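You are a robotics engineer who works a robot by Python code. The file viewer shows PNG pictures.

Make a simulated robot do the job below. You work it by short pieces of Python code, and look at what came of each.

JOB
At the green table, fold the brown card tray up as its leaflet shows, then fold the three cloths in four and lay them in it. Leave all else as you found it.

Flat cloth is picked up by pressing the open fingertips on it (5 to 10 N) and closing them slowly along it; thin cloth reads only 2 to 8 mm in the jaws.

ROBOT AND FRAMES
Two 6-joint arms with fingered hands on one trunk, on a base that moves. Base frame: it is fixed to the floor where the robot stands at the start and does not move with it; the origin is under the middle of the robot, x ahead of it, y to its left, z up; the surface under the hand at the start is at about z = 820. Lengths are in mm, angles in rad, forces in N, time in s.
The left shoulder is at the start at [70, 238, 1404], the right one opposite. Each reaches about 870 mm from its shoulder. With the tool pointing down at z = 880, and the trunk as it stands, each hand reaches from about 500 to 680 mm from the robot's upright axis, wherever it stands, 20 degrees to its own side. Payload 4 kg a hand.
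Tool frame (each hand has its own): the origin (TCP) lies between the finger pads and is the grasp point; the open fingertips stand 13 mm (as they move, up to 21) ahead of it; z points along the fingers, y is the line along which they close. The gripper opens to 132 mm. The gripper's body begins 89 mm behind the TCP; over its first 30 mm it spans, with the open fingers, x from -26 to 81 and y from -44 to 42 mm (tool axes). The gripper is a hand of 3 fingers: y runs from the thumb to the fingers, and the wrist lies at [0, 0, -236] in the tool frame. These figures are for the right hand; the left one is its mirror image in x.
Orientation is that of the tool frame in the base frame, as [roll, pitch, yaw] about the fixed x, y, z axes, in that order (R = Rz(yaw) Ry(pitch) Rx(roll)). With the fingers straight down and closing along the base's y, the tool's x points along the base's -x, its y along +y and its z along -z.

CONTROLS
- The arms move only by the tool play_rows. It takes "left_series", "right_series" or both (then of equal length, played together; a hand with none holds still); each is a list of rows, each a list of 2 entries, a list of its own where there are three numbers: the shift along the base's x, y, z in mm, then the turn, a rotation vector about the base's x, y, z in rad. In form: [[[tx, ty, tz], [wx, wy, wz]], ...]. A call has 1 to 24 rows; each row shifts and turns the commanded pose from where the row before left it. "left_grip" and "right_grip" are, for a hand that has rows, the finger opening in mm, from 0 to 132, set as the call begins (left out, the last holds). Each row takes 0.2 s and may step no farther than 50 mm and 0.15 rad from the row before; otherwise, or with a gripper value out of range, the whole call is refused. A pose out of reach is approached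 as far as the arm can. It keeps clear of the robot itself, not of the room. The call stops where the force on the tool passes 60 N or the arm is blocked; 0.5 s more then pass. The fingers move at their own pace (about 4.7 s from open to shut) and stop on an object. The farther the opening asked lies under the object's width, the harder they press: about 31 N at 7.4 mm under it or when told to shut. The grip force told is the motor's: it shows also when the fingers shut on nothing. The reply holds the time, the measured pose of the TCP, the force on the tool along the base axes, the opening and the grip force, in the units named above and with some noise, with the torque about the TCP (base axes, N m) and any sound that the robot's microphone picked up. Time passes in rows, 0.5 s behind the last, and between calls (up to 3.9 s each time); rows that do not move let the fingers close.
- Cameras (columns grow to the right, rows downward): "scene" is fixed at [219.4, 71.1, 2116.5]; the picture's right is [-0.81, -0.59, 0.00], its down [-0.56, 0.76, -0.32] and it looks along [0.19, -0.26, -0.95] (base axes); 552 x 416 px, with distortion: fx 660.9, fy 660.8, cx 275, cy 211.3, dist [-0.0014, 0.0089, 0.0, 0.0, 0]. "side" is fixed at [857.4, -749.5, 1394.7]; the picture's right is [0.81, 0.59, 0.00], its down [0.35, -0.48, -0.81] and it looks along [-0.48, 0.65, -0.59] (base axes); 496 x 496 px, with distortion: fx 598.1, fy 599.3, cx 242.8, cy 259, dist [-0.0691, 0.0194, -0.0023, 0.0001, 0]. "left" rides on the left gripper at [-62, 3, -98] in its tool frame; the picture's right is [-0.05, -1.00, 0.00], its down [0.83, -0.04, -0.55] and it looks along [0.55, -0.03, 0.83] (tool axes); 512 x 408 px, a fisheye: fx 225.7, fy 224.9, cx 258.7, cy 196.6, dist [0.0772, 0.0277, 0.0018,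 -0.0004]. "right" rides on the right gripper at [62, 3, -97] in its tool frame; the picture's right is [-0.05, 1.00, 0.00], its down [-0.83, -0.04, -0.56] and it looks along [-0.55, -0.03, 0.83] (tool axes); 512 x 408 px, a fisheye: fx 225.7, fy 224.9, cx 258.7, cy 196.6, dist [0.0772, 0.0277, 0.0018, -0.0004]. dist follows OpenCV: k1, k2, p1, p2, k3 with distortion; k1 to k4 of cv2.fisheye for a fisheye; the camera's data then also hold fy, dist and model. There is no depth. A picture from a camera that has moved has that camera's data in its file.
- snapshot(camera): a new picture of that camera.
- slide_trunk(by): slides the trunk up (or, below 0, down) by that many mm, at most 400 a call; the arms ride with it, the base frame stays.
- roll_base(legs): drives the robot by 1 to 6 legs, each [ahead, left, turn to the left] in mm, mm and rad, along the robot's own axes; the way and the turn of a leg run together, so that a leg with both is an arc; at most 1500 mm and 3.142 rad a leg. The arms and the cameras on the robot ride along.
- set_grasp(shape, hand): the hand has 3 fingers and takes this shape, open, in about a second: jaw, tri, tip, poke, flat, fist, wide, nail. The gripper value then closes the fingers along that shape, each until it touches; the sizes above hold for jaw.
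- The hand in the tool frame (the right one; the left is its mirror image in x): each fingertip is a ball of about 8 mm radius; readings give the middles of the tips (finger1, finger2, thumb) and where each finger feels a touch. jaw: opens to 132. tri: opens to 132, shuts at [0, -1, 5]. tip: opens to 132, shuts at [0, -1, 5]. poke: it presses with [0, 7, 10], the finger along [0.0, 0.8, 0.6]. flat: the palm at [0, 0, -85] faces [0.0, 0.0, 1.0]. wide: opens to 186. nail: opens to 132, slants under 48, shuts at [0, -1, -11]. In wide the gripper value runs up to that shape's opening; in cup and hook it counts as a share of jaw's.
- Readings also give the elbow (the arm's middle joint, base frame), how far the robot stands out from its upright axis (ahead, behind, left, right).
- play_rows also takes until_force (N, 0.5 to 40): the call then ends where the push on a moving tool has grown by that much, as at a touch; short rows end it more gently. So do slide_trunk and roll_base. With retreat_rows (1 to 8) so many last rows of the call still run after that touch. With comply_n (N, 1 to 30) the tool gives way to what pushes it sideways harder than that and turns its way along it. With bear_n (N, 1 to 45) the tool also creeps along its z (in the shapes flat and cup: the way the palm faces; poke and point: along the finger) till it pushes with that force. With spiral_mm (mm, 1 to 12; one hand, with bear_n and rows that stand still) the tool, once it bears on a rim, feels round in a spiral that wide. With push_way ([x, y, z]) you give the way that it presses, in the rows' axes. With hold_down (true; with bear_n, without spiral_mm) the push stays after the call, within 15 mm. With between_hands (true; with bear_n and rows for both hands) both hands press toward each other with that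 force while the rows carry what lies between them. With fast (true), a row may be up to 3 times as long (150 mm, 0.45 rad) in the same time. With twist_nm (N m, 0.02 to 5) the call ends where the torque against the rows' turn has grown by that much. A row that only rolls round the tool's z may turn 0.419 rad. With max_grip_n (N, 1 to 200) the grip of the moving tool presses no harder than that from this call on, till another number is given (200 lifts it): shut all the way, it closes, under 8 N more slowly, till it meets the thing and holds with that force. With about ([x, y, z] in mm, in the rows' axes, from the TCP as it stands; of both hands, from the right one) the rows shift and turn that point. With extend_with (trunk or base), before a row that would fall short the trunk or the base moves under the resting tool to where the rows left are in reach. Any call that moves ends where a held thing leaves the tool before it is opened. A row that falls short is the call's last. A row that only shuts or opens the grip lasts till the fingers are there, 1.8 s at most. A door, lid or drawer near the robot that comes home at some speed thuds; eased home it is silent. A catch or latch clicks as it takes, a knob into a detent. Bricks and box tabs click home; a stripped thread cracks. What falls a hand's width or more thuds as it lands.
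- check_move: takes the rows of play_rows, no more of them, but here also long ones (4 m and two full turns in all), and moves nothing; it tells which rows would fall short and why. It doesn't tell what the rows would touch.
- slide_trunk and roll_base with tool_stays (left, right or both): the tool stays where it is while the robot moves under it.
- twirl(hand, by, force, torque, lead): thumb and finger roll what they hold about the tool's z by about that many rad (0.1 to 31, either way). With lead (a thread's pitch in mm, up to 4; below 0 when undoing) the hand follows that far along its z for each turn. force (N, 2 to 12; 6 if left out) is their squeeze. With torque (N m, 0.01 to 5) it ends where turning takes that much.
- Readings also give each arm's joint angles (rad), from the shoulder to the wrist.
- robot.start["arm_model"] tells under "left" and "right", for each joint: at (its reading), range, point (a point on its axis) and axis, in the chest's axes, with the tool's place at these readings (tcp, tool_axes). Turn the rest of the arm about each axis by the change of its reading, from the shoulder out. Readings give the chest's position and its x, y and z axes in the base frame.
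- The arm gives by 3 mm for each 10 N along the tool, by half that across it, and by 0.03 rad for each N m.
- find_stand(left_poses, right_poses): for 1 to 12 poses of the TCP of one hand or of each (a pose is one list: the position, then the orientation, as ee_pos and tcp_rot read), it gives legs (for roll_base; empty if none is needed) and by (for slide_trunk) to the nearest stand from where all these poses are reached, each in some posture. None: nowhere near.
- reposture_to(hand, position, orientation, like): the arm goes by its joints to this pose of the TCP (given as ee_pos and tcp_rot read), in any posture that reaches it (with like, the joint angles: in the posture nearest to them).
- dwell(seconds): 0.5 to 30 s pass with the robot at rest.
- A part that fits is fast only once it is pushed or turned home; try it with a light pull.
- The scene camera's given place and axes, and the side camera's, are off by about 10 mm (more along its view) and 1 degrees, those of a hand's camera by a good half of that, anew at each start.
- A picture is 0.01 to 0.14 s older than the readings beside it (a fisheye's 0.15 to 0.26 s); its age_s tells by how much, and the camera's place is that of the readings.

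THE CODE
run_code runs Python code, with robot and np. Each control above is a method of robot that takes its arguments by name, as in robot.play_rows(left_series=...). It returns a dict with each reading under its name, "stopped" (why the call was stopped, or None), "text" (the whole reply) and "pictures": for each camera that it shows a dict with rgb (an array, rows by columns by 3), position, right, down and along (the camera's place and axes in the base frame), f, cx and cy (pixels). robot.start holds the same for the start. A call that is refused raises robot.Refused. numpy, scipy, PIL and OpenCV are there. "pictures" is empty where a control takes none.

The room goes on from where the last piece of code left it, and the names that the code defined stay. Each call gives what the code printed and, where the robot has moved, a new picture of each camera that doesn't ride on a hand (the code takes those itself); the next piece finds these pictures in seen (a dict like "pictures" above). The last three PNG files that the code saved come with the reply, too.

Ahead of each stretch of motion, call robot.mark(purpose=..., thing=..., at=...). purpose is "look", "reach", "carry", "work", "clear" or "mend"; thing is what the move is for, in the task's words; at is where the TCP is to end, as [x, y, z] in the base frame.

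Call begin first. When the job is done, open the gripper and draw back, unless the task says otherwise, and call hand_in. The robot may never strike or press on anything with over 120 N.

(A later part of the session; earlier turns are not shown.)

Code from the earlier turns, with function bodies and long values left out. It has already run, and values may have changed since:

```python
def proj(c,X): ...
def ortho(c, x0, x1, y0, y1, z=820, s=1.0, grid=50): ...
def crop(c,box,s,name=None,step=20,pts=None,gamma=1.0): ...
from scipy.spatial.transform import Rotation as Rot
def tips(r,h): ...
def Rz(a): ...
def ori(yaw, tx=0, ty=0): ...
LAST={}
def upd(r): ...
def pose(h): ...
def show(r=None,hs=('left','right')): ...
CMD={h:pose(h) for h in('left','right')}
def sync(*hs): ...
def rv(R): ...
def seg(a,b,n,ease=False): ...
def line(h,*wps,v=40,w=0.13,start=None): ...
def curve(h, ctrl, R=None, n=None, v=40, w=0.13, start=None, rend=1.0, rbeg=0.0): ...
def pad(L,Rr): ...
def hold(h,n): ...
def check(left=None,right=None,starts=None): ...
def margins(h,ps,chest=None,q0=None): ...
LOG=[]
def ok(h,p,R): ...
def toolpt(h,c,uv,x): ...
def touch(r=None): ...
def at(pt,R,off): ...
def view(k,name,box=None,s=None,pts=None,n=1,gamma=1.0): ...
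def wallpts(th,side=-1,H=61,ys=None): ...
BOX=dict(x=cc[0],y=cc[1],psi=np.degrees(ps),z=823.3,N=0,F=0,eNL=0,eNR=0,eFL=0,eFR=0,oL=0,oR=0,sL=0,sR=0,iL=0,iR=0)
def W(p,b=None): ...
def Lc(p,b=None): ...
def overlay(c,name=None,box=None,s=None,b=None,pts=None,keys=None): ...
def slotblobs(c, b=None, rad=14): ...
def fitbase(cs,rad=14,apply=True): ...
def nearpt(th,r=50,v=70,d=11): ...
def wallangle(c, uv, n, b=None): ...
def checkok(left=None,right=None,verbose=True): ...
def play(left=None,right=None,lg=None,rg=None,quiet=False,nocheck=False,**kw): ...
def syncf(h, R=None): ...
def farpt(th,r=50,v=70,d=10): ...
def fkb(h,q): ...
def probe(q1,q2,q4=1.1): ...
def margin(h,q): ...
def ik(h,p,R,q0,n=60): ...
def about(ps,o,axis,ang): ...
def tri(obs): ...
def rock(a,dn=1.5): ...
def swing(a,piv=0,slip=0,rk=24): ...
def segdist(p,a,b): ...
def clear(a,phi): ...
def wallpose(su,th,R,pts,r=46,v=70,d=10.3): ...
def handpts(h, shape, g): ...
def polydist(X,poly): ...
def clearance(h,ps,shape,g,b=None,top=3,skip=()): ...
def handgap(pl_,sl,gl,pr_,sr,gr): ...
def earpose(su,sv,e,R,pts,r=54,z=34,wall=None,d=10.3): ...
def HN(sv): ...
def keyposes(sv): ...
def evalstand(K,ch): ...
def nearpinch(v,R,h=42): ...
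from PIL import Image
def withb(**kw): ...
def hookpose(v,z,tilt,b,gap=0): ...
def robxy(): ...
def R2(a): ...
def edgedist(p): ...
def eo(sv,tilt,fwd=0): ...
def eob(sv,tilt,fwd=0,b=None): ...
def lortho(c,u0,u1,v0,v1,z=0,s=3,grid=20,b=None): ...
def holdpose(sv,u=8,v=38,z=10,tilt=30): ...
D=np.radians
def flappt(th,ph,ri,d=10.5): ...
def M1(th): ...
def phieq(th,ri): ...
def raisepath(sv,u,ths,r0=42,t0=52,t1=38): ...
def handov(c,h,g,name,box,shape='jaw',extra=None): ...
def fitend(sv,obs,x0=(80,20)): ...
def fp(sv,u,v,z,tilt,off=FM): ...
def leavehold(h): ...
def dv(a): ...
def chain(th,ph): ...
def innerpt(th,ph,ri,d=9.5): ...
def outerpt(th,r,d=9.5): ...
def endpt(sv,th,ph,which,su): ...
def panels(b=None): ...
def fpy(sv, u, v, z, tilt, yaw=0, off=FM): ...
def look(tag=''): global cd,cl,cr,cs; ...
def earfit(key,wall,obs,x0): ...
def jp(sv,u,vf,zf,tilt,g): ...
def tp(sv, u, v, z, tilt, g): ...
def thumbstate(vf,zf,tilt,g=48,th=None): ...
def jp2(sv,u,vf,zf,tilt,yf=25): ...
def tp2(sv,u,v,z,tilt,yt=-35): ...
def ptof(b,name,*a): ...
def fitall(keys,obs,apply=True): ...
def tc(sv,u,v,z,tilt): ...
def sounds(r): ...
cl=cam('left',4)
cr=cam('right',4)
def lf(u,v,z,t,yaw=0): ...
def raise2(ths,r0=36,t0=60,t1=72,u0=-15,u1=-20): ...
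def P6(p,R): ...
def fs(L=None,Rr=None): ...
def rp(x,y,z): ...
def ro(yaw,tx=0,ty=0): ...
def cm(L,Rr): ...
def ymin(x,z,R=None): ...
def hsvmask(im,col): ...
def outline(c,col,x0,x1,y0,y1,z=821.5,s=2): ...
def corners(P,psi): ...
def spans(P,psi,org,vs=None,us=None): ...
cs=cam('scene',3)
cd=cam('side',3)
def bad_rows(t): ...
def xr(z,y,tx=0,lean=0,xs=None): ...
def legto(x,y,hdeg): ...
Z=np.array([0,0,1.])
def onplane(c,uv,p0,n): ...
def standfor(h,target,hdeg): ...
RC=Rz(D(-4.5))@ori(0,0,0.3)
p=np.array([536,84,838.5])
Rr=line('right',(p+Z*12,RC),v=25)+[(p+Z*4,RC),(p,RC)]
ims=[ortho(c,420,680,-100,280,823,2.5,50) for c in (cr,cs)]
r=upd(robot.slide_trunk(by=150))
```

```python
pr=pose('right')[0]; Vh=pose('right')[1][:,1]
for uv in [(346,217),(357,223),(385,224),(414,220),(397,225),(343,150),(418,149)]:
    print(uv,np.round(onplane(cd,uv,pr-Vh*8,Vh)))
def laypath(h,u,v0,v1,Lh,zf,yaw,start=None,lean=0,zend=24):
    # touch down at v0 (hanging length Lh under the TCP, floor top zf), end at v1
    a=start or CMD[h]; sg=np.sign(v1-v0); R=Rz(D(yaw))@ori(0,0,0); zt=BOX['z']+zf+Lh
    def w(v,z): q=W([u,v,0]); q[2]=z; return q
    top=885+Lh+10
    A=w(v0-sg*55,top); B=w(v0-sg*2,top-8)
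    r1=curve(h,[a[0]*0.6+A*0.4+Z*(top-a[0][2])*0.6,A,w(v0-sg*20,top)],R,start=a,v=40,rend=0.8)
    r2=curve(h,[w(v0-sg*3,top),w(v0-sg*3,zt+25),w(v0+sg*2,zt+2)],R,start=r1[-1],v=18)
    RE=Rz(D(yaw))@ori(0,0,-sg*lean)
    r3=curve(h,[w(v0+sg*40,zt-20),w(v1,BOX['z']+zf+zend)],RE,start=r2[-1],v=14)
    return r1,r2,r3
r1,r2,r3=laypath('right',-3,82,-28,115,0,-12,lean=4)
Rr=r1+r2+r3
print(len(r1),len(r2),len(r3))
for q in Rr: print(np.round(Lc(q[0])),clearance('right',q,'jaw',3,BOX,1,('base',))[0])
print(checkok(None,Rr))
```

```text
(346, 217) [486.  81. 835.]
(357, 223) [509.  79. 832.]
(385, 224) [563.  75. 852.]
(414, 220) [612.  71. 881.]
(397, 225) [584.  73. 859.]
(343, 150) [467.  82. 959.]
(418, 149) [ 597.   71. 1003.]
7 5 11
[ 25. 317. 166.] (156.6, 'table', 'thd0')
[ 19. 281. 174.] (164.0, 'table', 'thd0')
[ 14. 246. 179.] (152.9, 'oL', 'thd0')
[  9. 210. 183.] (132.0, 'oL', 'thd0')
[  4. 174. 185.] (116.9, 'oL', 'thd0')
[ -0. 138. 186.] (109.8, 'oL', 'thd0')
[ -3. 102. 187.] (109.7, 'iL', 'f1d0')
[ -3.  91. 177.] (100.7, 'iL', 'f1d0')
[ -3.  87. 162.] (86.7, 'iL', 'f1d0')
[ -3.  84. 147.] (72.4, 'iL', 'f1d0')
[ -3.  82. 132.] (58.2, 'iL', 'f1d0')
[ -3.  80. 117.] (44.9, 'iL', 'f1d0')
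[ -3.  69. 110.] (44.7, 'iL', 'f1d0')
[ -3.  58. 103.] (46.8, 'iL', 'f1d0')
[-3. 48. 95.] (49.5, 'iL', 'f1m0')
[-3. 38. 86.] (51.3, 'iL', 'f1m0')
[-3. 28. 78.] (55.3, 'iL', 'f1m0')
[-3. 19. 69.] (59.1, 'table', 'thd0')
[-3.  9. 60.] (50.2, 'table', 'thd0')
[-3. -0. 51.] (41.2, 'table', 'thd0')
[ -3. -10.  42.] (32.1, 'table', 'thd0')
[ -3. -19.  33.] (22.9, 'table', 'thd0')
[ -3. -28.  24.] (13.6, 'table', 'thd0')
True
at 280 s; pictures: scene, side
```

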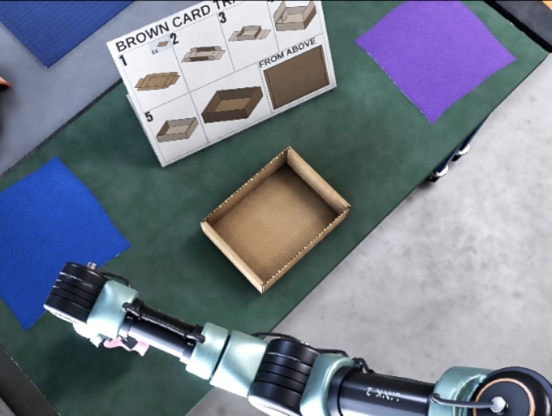

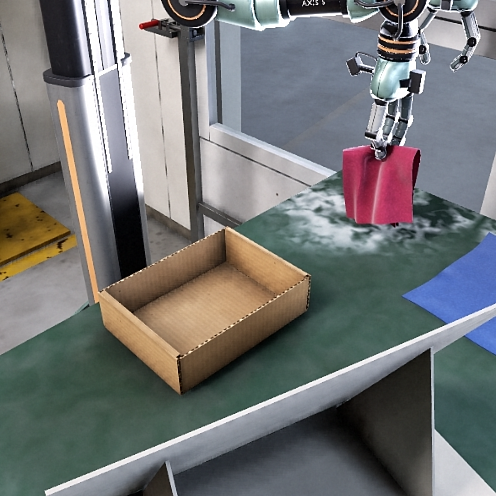

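```python
def tri2(obs):
    X=tri(obs); return np.round(X),[np.round(np.asarray(proj(c,X[None])).ravel()-np.array(uv),1) for c,uv in obs]
print(pr)
print('near top',tri2([(cd,(343,150)),(cr,(168,82))]))
print('far top',tri2([(cd,(418.5,149)),(cr,(259,291))]))
print('near bottom?',tri2([(cd,(346,217)),(cr,(272,67))]))
print('flute bottom?',tri2([(cd,(373,223)),(cr,(214,162))]))
crop(cs,(60,290,190,390),8,'a.png',step=10,gamma=0.8)
crop(cl,(256,0,512,250),4,'b.png',step=20)
crop(cr,(150,40,330,310),4,'c.png',step=20,gamma=2.5)
```

```text
[536.9  84.2 979.4]
near top (array([480.,  53., 975.]), [array([-0.1, -0. ]), array([0.3, 0.4])])
far top (array([ 596.,   76., 1000.]), [array([-0.3,  0.2]), array([0.5, 0.7])])
near bottom? (array([483., 103., 822.]), [array([3.4, 0.1]), array([-3.3, -4.9])])
flute bottom? (array([561.,  35., 875.]), [array([ 2.4, -0.3]), array([-2.5, -3.2])])
at 280 s; pictures: a.png, b.png, c.png
```

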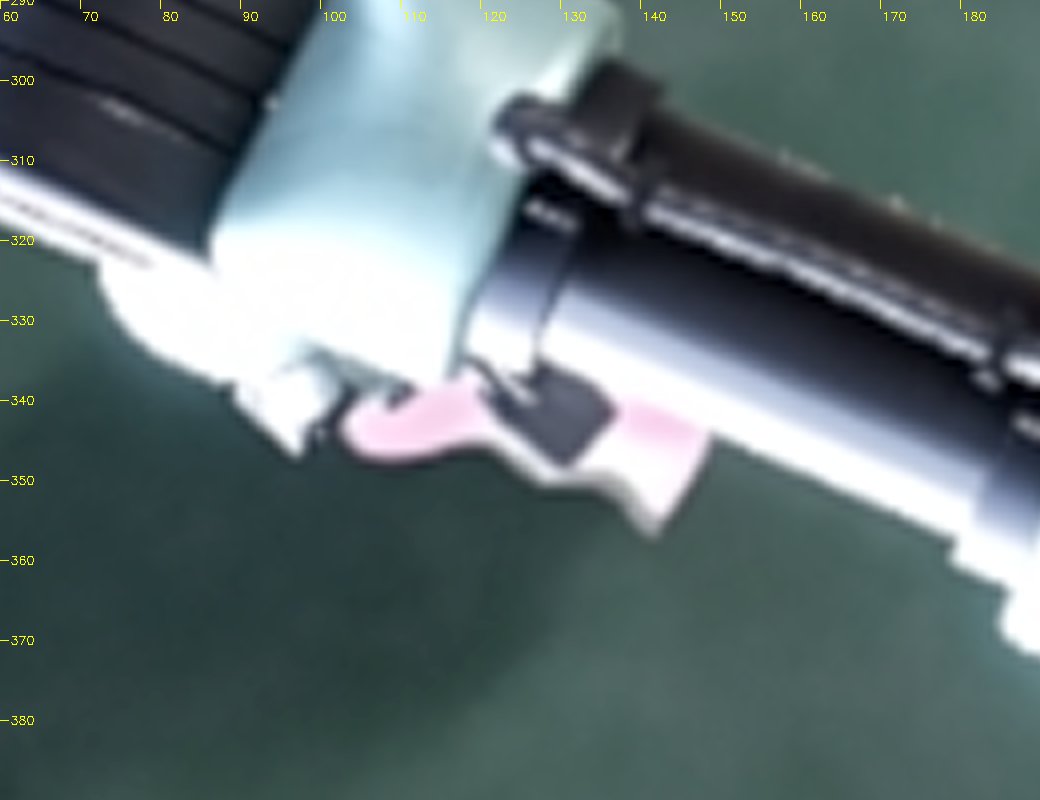

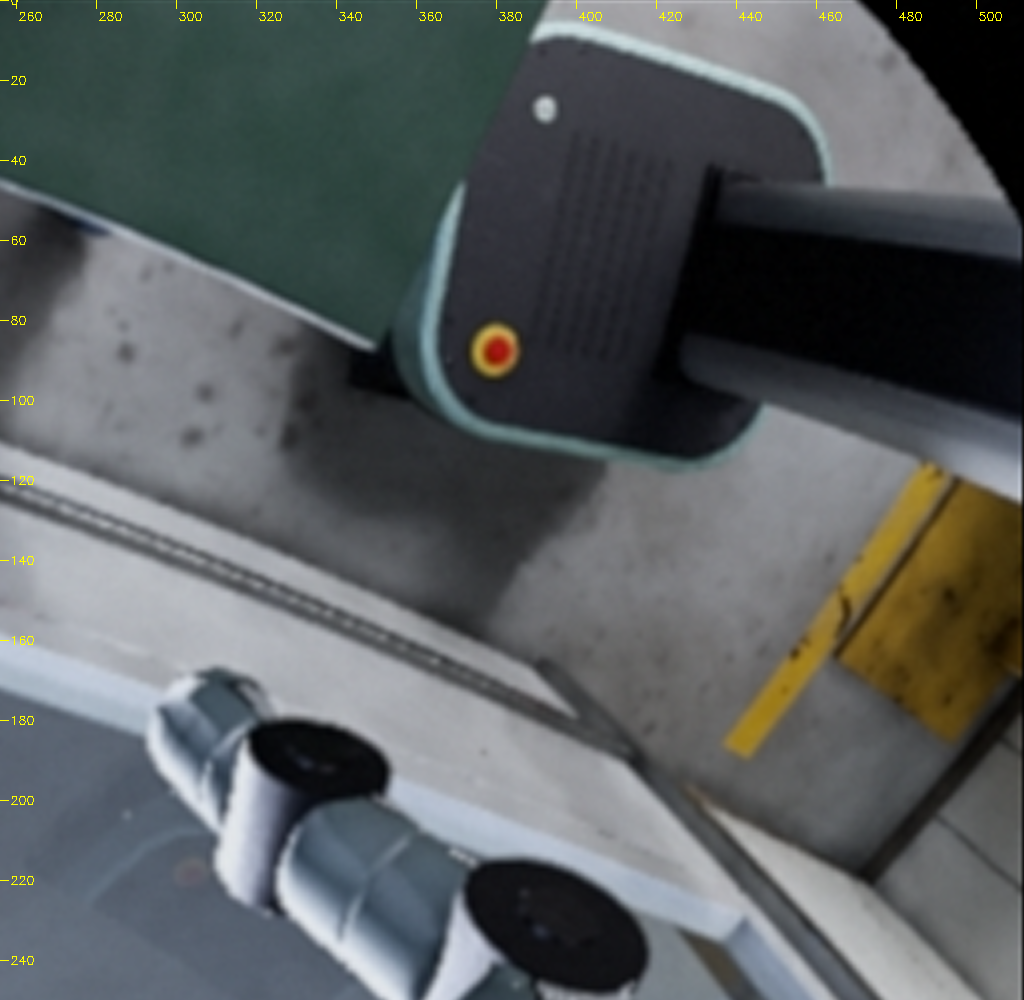

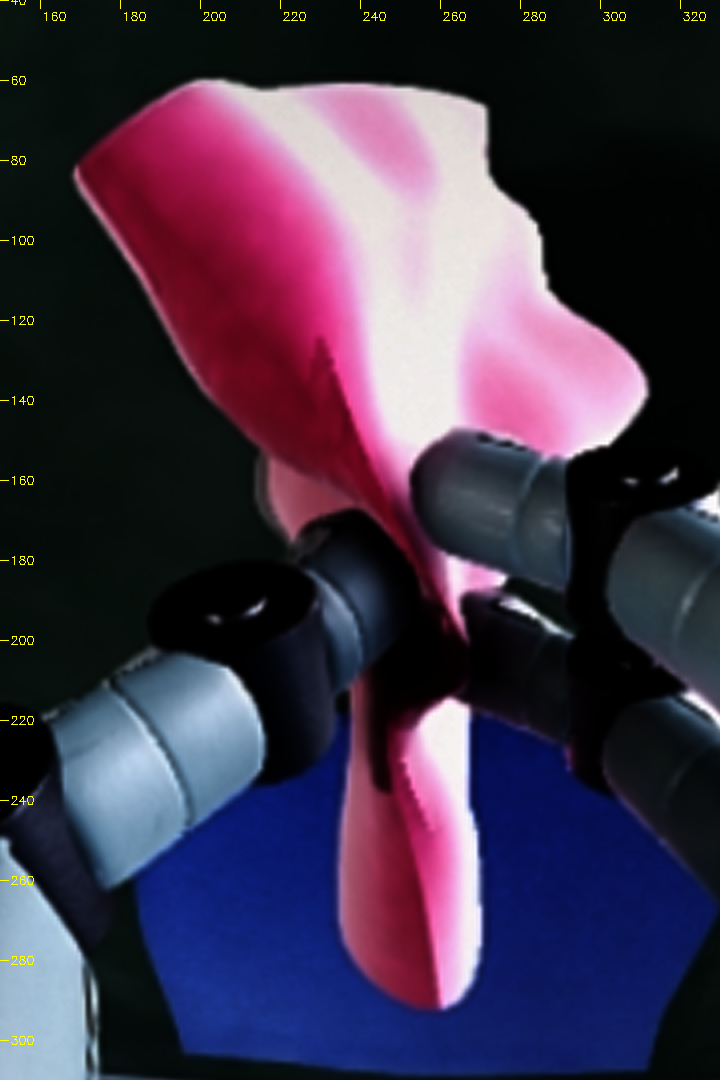

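```python
r1,r2,r3=laypath('right',0,74,-44,126,0,-13,lean=0)
Rr=r1+r2+r3
for q in Rr: print(np.round(Lc(q[0])),clearance('right',q,'jaw',3,BOX,1,('base',))[0])
print(checkok(None,Rr))
e=Rr[-1]; Vt=W([0,1,0])-W([0,0,0])
for sh,g in((0,3),(8,24),(12,30),(16,40)):
    print(sh,g,clearance('right',(e[0]-Vt*sh,e[1]),'jaw',g,BOX,2,('base',)))
```

```text
[ 25. 316. 170.] (160.0, 'table', 'thd0')
[ 20. 280. 180.] (170.0, 'table', 'thd0')
[ 16. 243. 187.] (156.7, 'oL', 'thd0')
[ 11. 206. 192.] (137.7, 'oL', 'thd0')
[  7. 169. 195.] (124.9, 'oL', 'thd0')
[  3. 132. 197.] (120.3, 'oL', 'thd0')
[  0.  94. 198.] (121.0, 'iL', 'f1d0')
[ -0.  83. 188.] (112.6, 'iL', 'f1d0')
[  0.  79. 173.] (99.0, 'iL', 'f1d0')
[ -0.  76. 158.] (85.0, 'iL', 'f1d0')
[ -0.  74. 143.] (71.1, 'iL', 'f1d0')
[ -0.  72. 128.] (58.2, 'iL', 'f1d0')
[ -0.  61. 121.] (58.1, 'iL', 'f1d0')
[ -0.  51. 113.] (59.6, 'iL', 'f1d0')
[ -0.  40. 105.] (62.0, 'iL', 'f1m0')
[-0. 30. 97.] (63.0, 'iL', 'f1m0')
[-0. 21. 88.] (65.9, 'iL', 'f1m0')
[ 0. 11. 79.] (69.5, 'table', 'f1d0')
[ 0.  2. 70.] (60.6, 'table', 'f1d0')
[ 0. -8. 61.] (51.5, 'table', 'f1d0')
[ -0. -17.  52.] (42.3, 'table', 'f1d0')
[  0. -26.  43.] (33.0, 'table', 'f1d0')
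[ -0. -35.  33.] (23.7, 'table', 'f1d0')
[  0. -44.  24.] (14.3, 'table', 'f1d0')
True
0 3 [(14.3, 'table', 'f1d0'), (23.6, 'iR', 'thp0')]
8 24 [(7.1, 'iR', 'thp0'), (7.1, 'sR', 'thp0')]
12 30 [(1.7, 'iR', 'thp0'), (1.7, 'sR', 'thp0')]
16 40 [(-3.8, 'iR', 'thm3'), (-3.8, 'sR', 'thm3')]
at 280 s; pictures: scene, side
```

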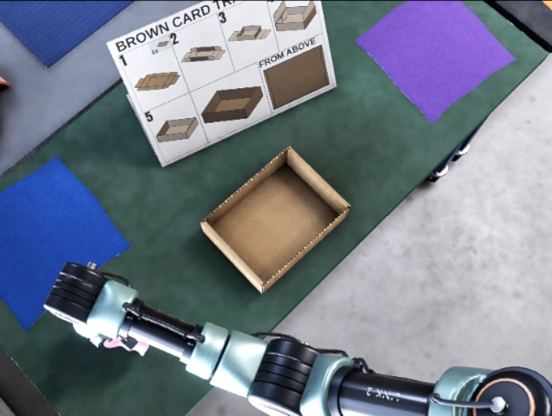

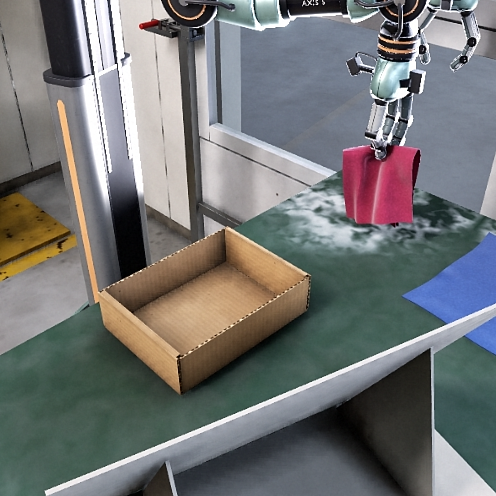

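```python
robot.mark(purpose='carry',thing='pink cloth folded in four: lay it in the tray',at=[float(v) for v in Rr[-1][0]])
r=play(right=Rr)
look()
crop(cd,(90,170,330,400),4,'a.png'); crop(cr,(0,0,512,408),2,'b.png'); crop(cs,(190,130,370,310),5,'c.png')
```

```text
t 285.3 stopped: None
  right [ 433.2 -298.3  848.5] [-3.14   0.005  2.915] F [-0.1  0.   0.3] T [ 0.01 -0.01  0.01] gap 2.5 15.0
  > right joints allow a turn about the tool's z of: [4.363, -1.396]
at 285 s; pictures: scene, side, a.png, b.png, c.png
```

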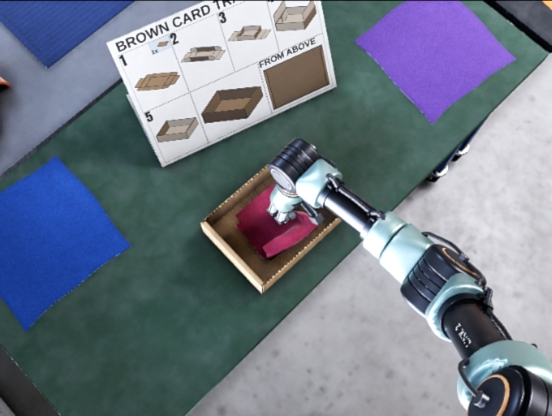

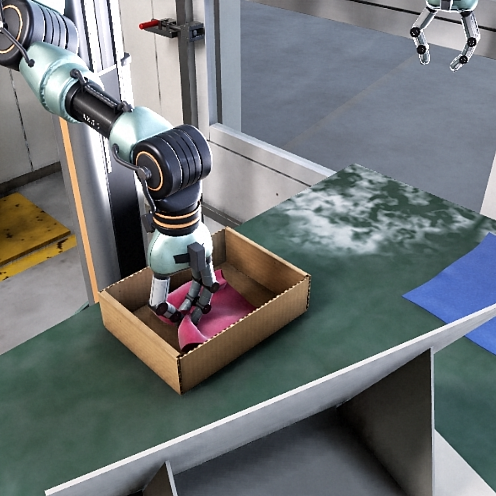

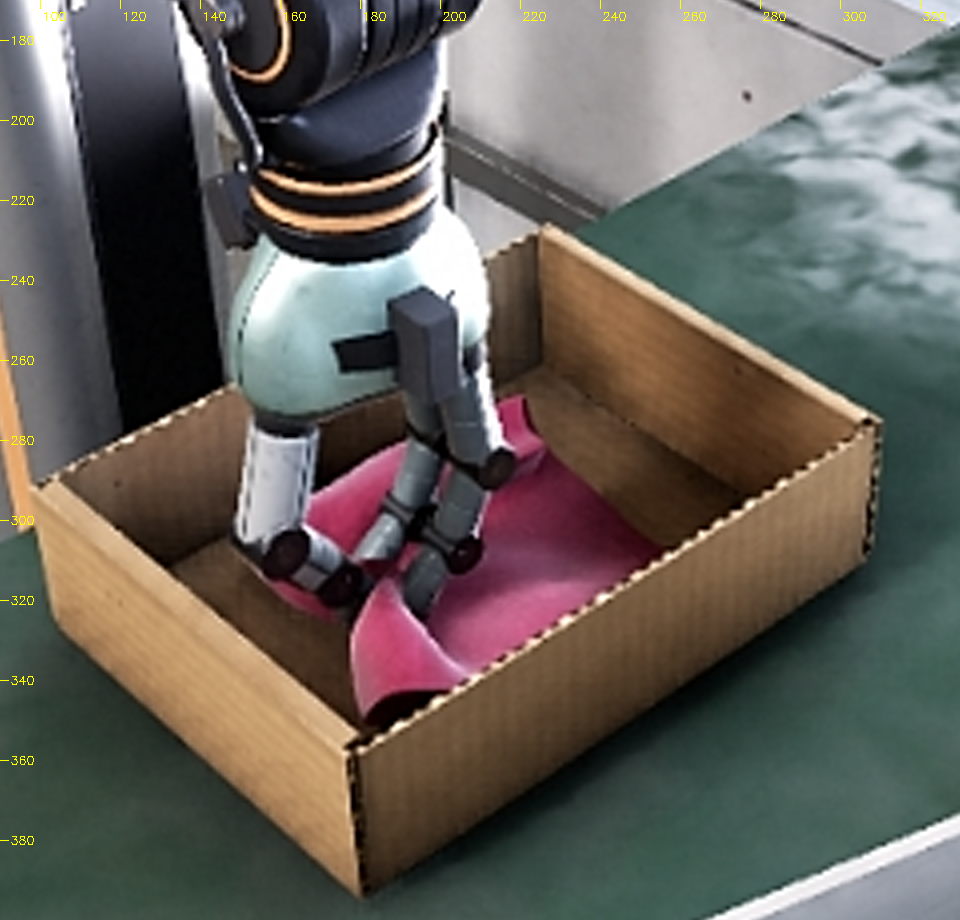

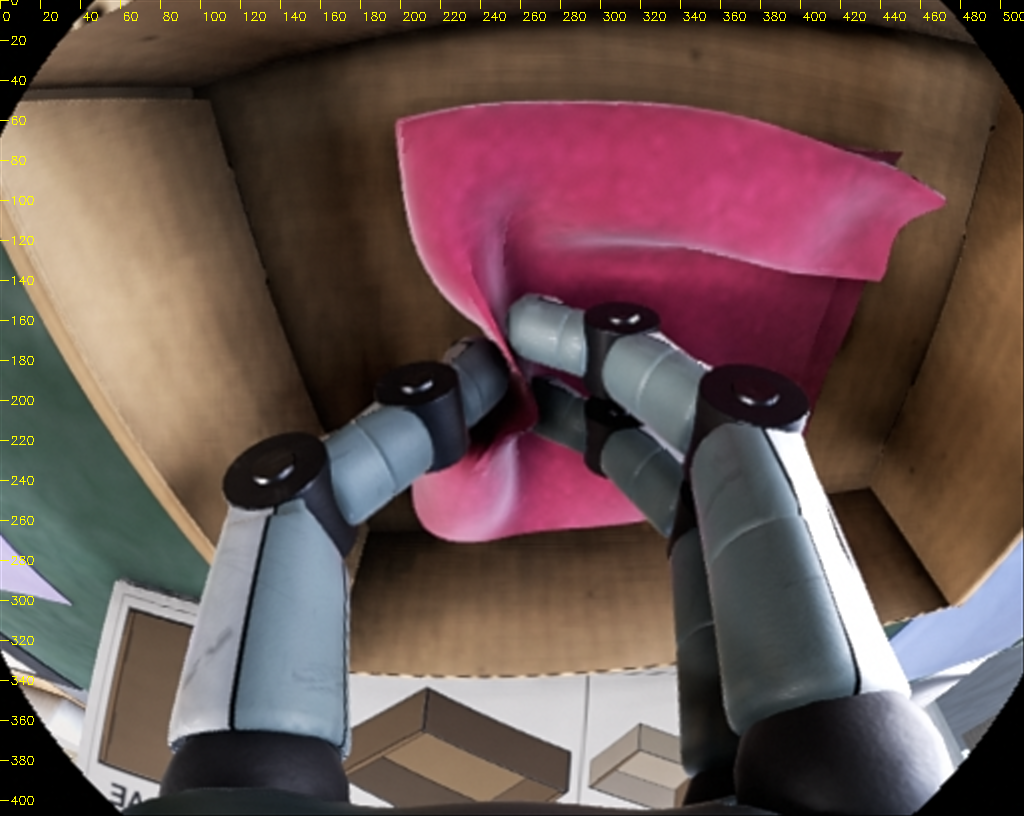

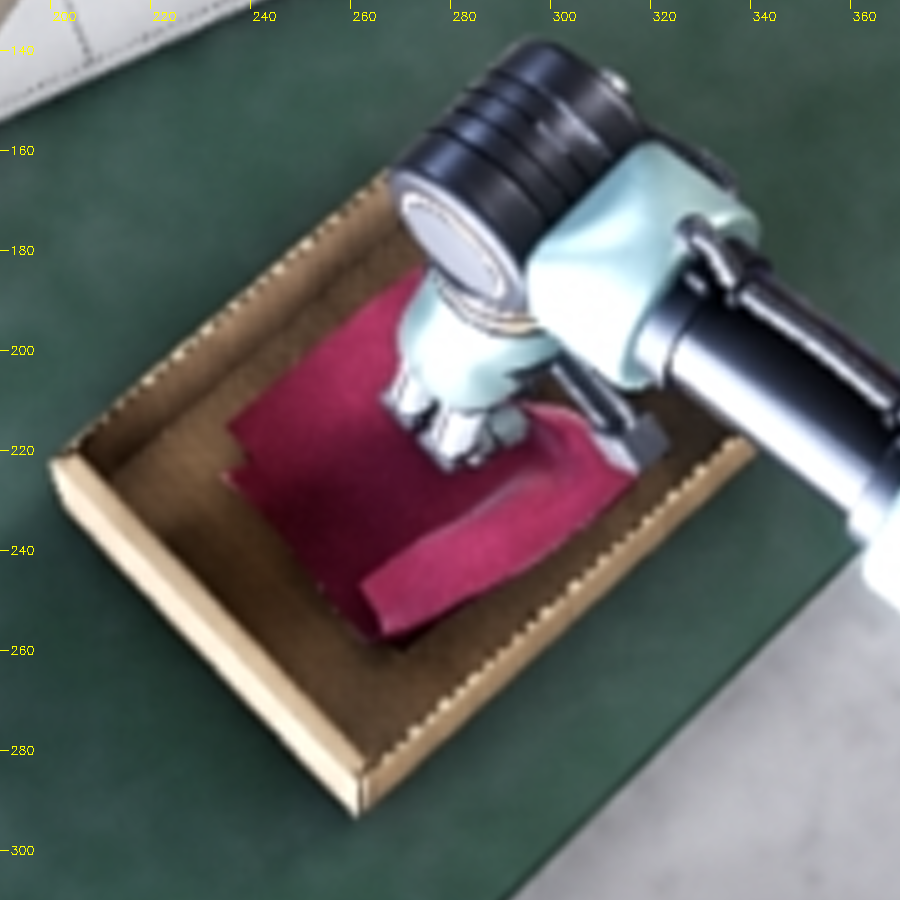

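```python
a=CMD['right']
Rr=seg(a,(a[0]-Vt*6+Z*2,a[1]),4)
Rr+=curve('right',[Rr[-1][0]+Z*45,Rr[-1][0]+Z*95+Vt*25],start=Rr[-1],n=5)
print([clearance('right',q,'jaw',26,BOX,1,('base',))[0] for q in Rr])
robot.mark(purpose='clear',thing='pink cloth in the tray: let go',at=[float(v) for v in Rr[-1][0]])
r=play(right=Rr,rg=26)
look()
crop(cd,(90,190,330,400),4,'a.png'); crop(cr,(60,0,460,300),2.5,'b.png'); crop(cs,(190,130,370,310),5,'c.png')
```

```text
[(12.9, 'iR', 'thp0'), (11.6, 'iR', 'thp0'), (10.3, 'iR', 'thp0'), (9.1, 'iR', 'thp0'), (16.4, 'iR', 'thm1'), (25.9, 'iR', 'thm0'), (41.6, 'iR', 'thm0'), (58.4, 'iR', 'thd1'), (75.7, 'iR', 'thd0')]
t 287.6 stopped: None
  right [ 436.1 -279.4  945.2] [-3.14   0.005  2.915] F [-0.2 -0.2  0.1] T [ 0.03 -0.03  0.  ] gap 25.9 0.0
  > right joints allow a turn about the tool's z of: [4.189, -1.571]
at 288 s; pictures: scene, side, a.png, b.png, c.png
```

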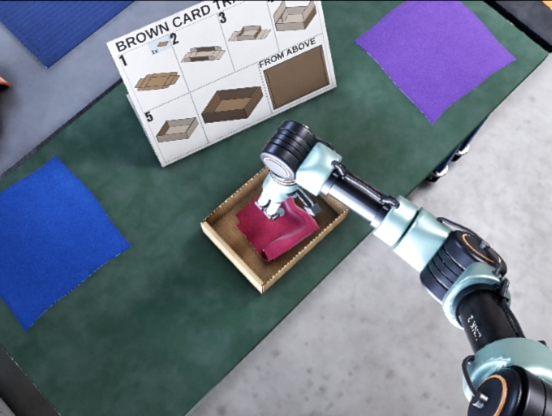

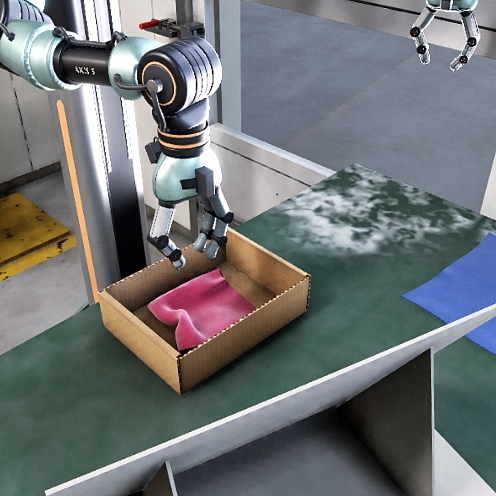

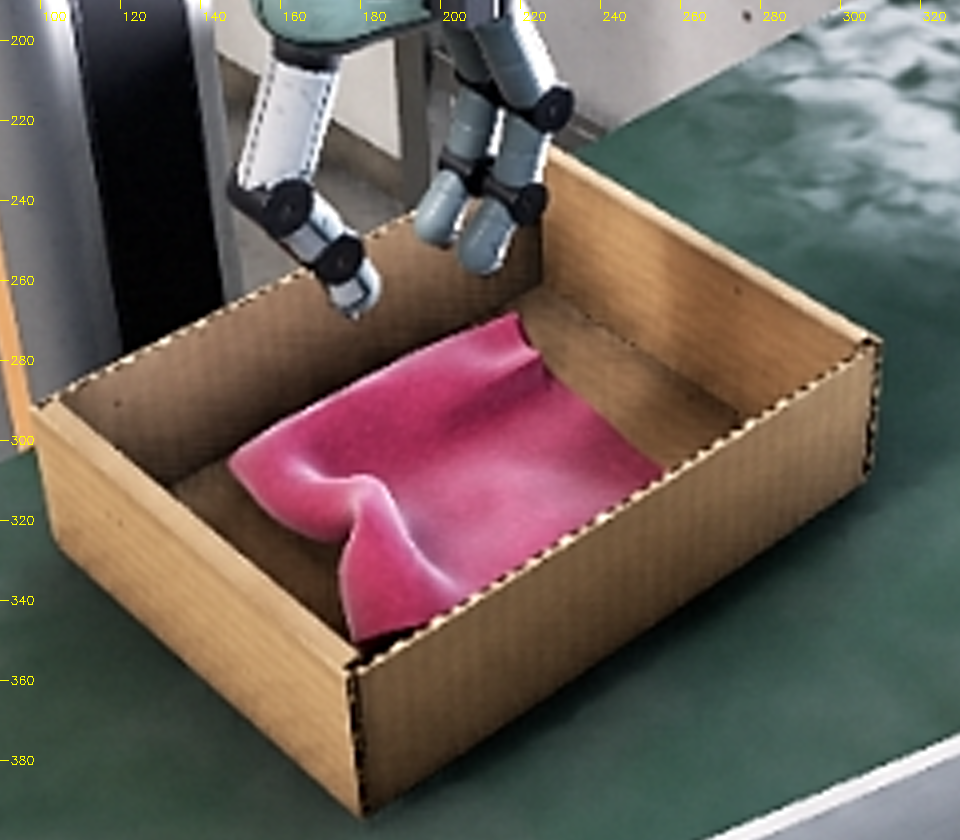

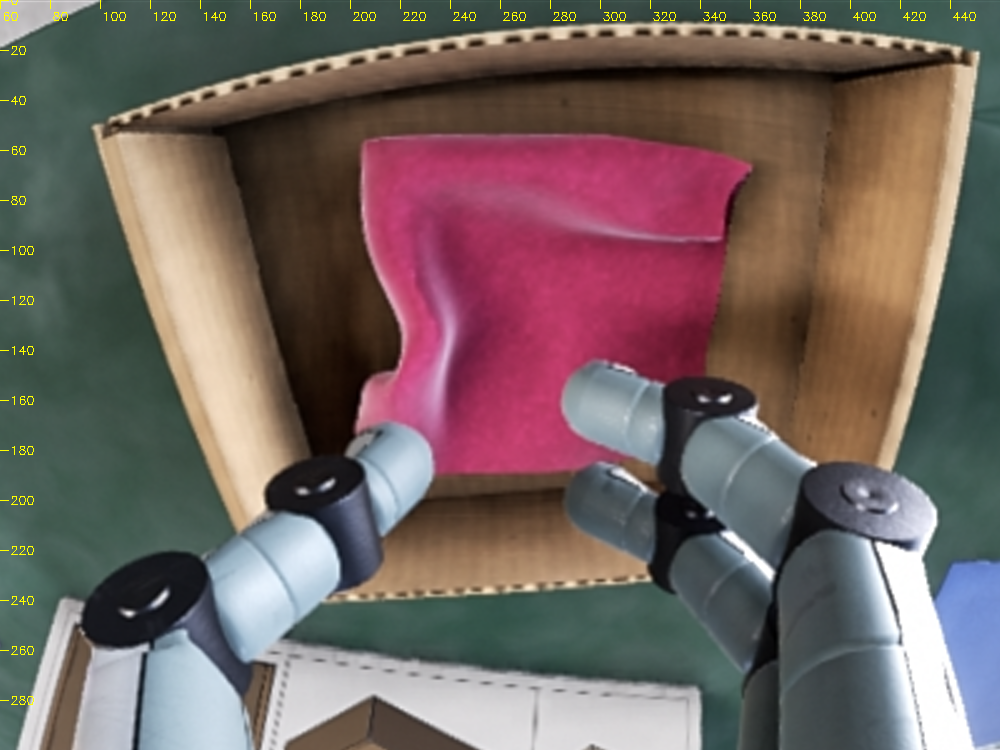

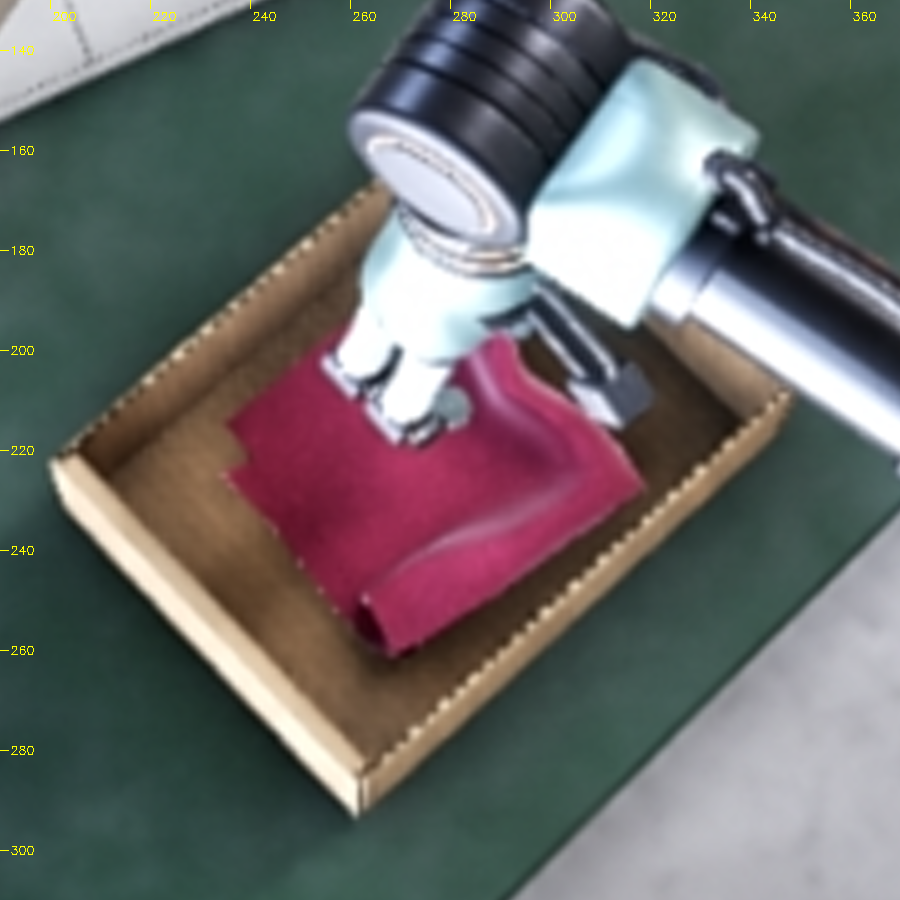

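```python
def tl(obs):
    X=tri(obs); return np.round(Lc(X)),[np.round(np.asarray(proj(c,X[None])).ravel()-np.array(uv),1).tolist() for c,uv in obs]
print('near fold corner',tl([(cd,(147,305.5)),(cr,(205.5,57)),(cs,(318.5,227.5))]))
print('near free corner',tl([(cd,(219,268.5)),(cr,(360.5,67)),(cs,(268,260.5))]))
print('pleat end',tl([(cd,(224.5,277.5)),(cr,(349,96)),(cs,(263,249.5))]))
print('pinch top',tl([(cd,(182,309.5)),(cr,(228,135))]))
ims=[lortho(c,-100,100,-120,120,z,2.4) for c,z in((cr,10),(cs,10))]
Image.fromarray(np.hstack(ims)).save('a.png')
crop(cd,(135,255,265,360),8,'b.png',step=10,gamma=0.9)
crop(cr,(190,40,380,200),5.5,'c.png',step=10,gamma=0.9)
```

```text
near fold corner (array([-66., -62.,  12.]), [[-0.0, 0.0], [1.1, 0.0], [0.4, -0.2]])
near free corner (array([-49.,  63.,  24.]), [[-0.0, -0.0], [-0.1, 0.4], [0.1, 0.1]])
pleat end (array([-25.,  54.,  24.]), [[0.4, 0.1], [0.3, -0.4], [0.3, -0.2]])
pinch top (array([ -1., -49.,  37.]), [[-1.4, 0.2], [2.1, 1.0]])
at 288 s; pictures: a.png, b.png, c.png
```

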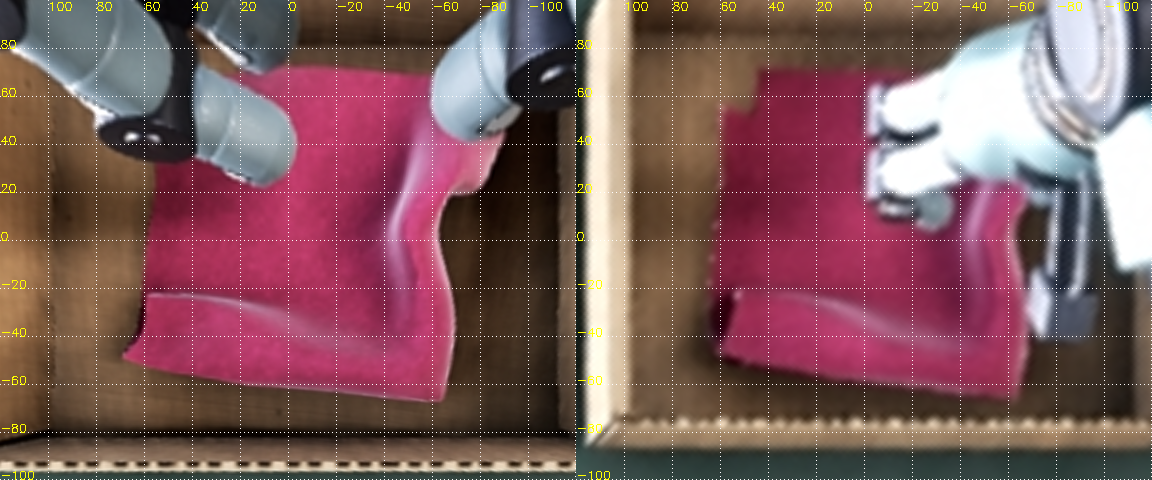

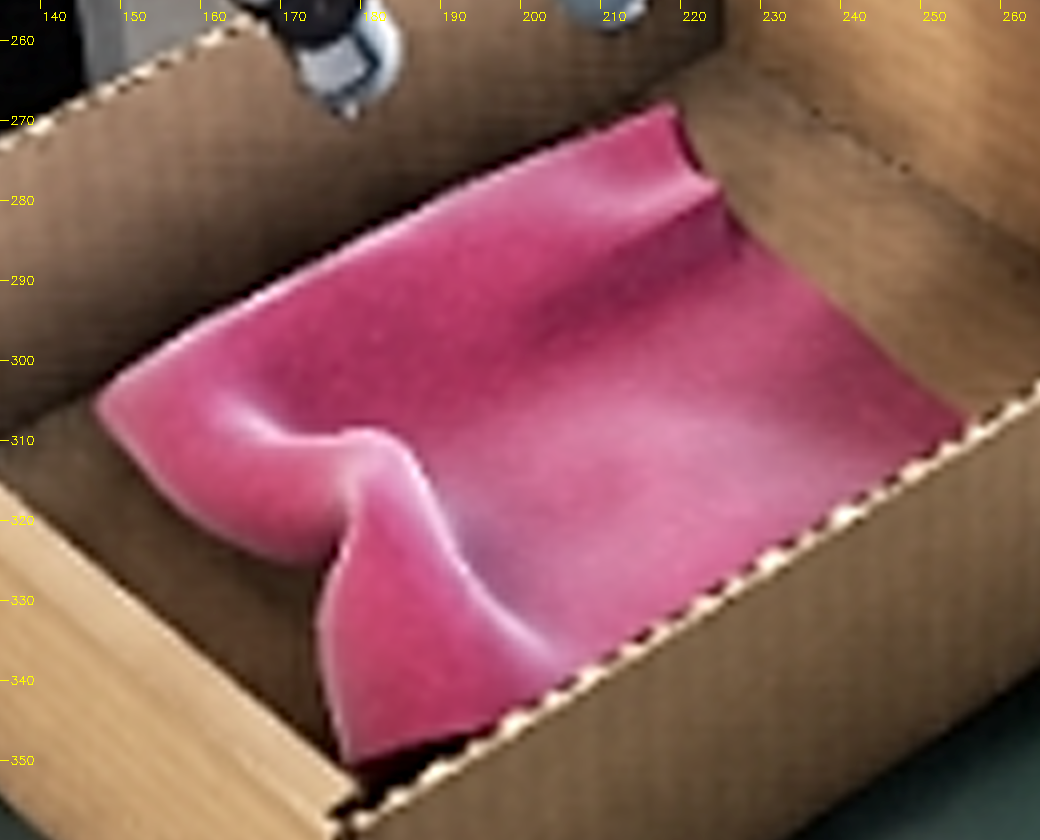

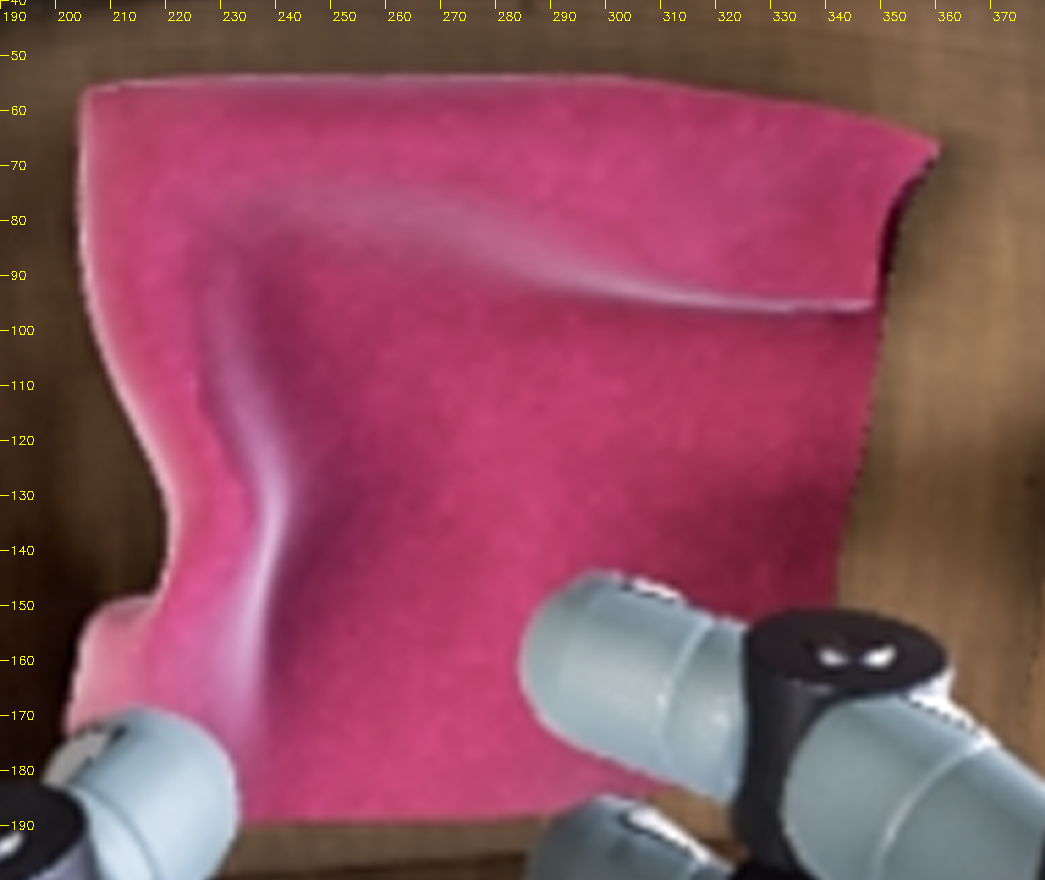

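```python
def tray_pose(u,v,hh,tu=0,tv=0,yaw=0):
    R=Rz(D(BOX['psi']))@ori(yaw,tu,tv)
    return at(W([u,v,hh+8]),R,np.array([0,0,4.]))
def spline(h,keys,ns,start=None):
    # Catmull-Rom through key poses, ns rows per leg
    K=[start or CMD[h]]+keys; Pp=[k[0] for k in K]; out=[]
    for i in range(len(K)-1):
        p0=Pp[max(i-1,0)]; p1=Pp[i]; p2=Pp[i+1]; p3=Pp[min(i+2,len(K)-1)]
        d=np.linalg.norm(p2-p1)
        def tang(a,b,c):
            e1=(b-a)/(np.linalg.norm(b-a)+1e-9); e2=(c-b)/(np.linalg.norm(c-b)+1e-9); return (e1+e2)/2*min(d,1.5*min(np.linalg.norm(b-a) or d,np.linalg.norm(c-b) or d))
        m1=tang(p0,p1,p2); m2=tang(p1,p2,p3); w=rv(K[i+1][1]@K[i][1].T)
        for j in range(1,ns[i]+1):
            s=j/ns[i]
            p=(2*s**3-3*s*s+1)*p1+(s**3-2*s*s+s)*m1+(-2*s**3+3*s*s)*p2+(s**3-s*s)*m2
            out.append((p,Rot.from_rotvec(w*s).as_matrix()@K[i][1]))
    return out
keys=[tray_pose(5,-8,22,0,-14),tray_pose(4,-40,10,0,-20),tray_pose(4,-78,7,0,-24),tray_pose(6,-60,42,0,-18),tray_pose(8,15,40,-6,-4),
      tray_pose(0,42,14,-8,0),tray_pose(-28,44,8,-12,0),tray_pose(-60,44,6,-16,0),tray_pose(-50,44,45,-12,0),tray_pose(-20,50,100,0,0)]
Rr=spline('right',keys,[4,2,3,2,3,2,2,2,2,2])
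for q in Rr: print(np.round(Lc(q[0])),clearance('right',q,'jaw',4,BOX,1,('base',))[0])
print(checkok(None,Rr))
```

```text
[  1. -20. 103.] (76.6, 'iR', 'thm0')
[  3. -13.  76.] (65.3, 'table', 'f1d0')
[ 4. -7. 50.] (38.8, 'table', 'f1d0')
[ 5. -7. 34.] (21.9, 'table', 'f1d0')
[  5. -20.  26.] (13.5, 'table', 'f1d0')
[  4. -39.  22.] (8.9, 'table', 'f1d0')
[  4. -53.  19.] (5.6, 'table', 'f1d0')
[  4. -68.  17.] (3.4, 'table', 'f1d0')
[  4. -76.  19.] (5.3, 'table', 'f1d0')
[  5. -72.  36.] (10.1, 'iR', 'thm0')
[  6. -59.  54.] (24.8, 'iR', 'thm0')
[  7. -37.  59.] (45.1, 'iR', 'thm0')
[ 9. -8. 57.] (45.4, 'table', 'f2d0')
[ 8. 15. 52.] (40.4, 'table', 'f2d0')
[ 7. 31. 39.] (27.9, 'table', 'f2d0')
[ 1. 42. 26.] (14.6, 'table', 'f2d0')
[-12.  44.  22.] (10.1, 'table', 'f2d0')
[-27.  44.  20.] (7.8, 'table', 'f2d0')
[-45.  44.  17.] (4.1, 'table', 'f2d0')
[-59.  44.  18.] (5.0, 'table', 'f2d0')
[-58.  44.  35.] (10.2, 'N', 'f1d0')
[-49.  44.  57.] (20.0, 'N', 'f1d0')
[-34.  47.  88.] (41.7, 'N', 'f1d0')
[-20.  50. 112.] (59.2, 'iL', 'f1d0')
True
at 288 s; pictures: scene, side
```

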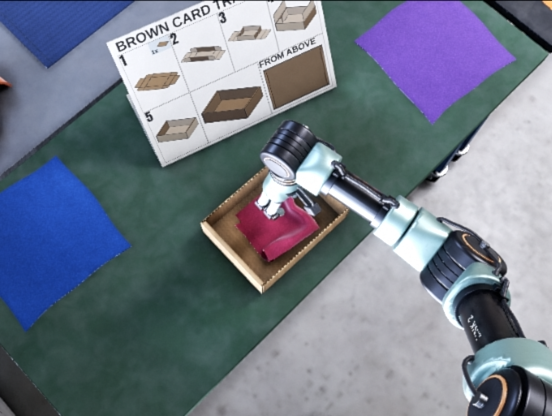

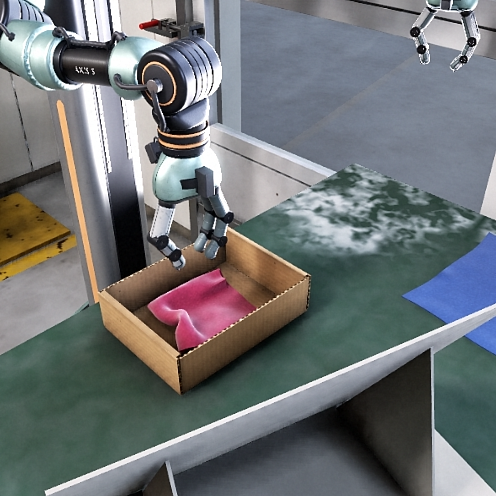

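```python
keys=[tray_pose(5,-8,24,0,-14),tray_pose(4,-40,14,0,-20),tray_pose(4,-78,12,0,-24),tray_pose(6,-60,44,0,-18),tray_pose(8,15,40,-6,-4),
      tray_pose(0,42,16,-8,0),tray_pose(-28,44,11,-12,0),tray_pose(-60,44,10.5,-16,0),tray_pose(-50,44,47,-12,0),tray_pose(-20,50,100,0,0)]
Rr=spline('right',keys,[4,2,3,2,3,2,2,2,2,2])
print(min(clearance('right',q,'jaw',4,BOX,1,('base',))[0] for q in Rr))
robot.mark(purpose='work',thing='pink cloth in the tray: smooth it flat',at=[float(v) for v in Rr[-1][0]])
r=play(right=Rr,rg=4)
look()
crop(cd,(90,190,330,400),4,'a.png'); crop(cr,(100,0,420,300),3,'b.png'); crop(cs,(190,130,370,310),5,'c.png')
```

```text
(7.3, 'iR', 'thm0')
t 292.9 stopped: None
  right [ 429.7 -201.9  936.5] [-3.14   0.     2.955] F [ 0.1 -0.1 -0.1] T [0.   0.01 0.  ] gap 3.1 0.1
  > right joints allow a turn about the tool's z of: [4.189, -1.745]
at 293 s; pictures: scene, side, a.png, b.png, c.png
```

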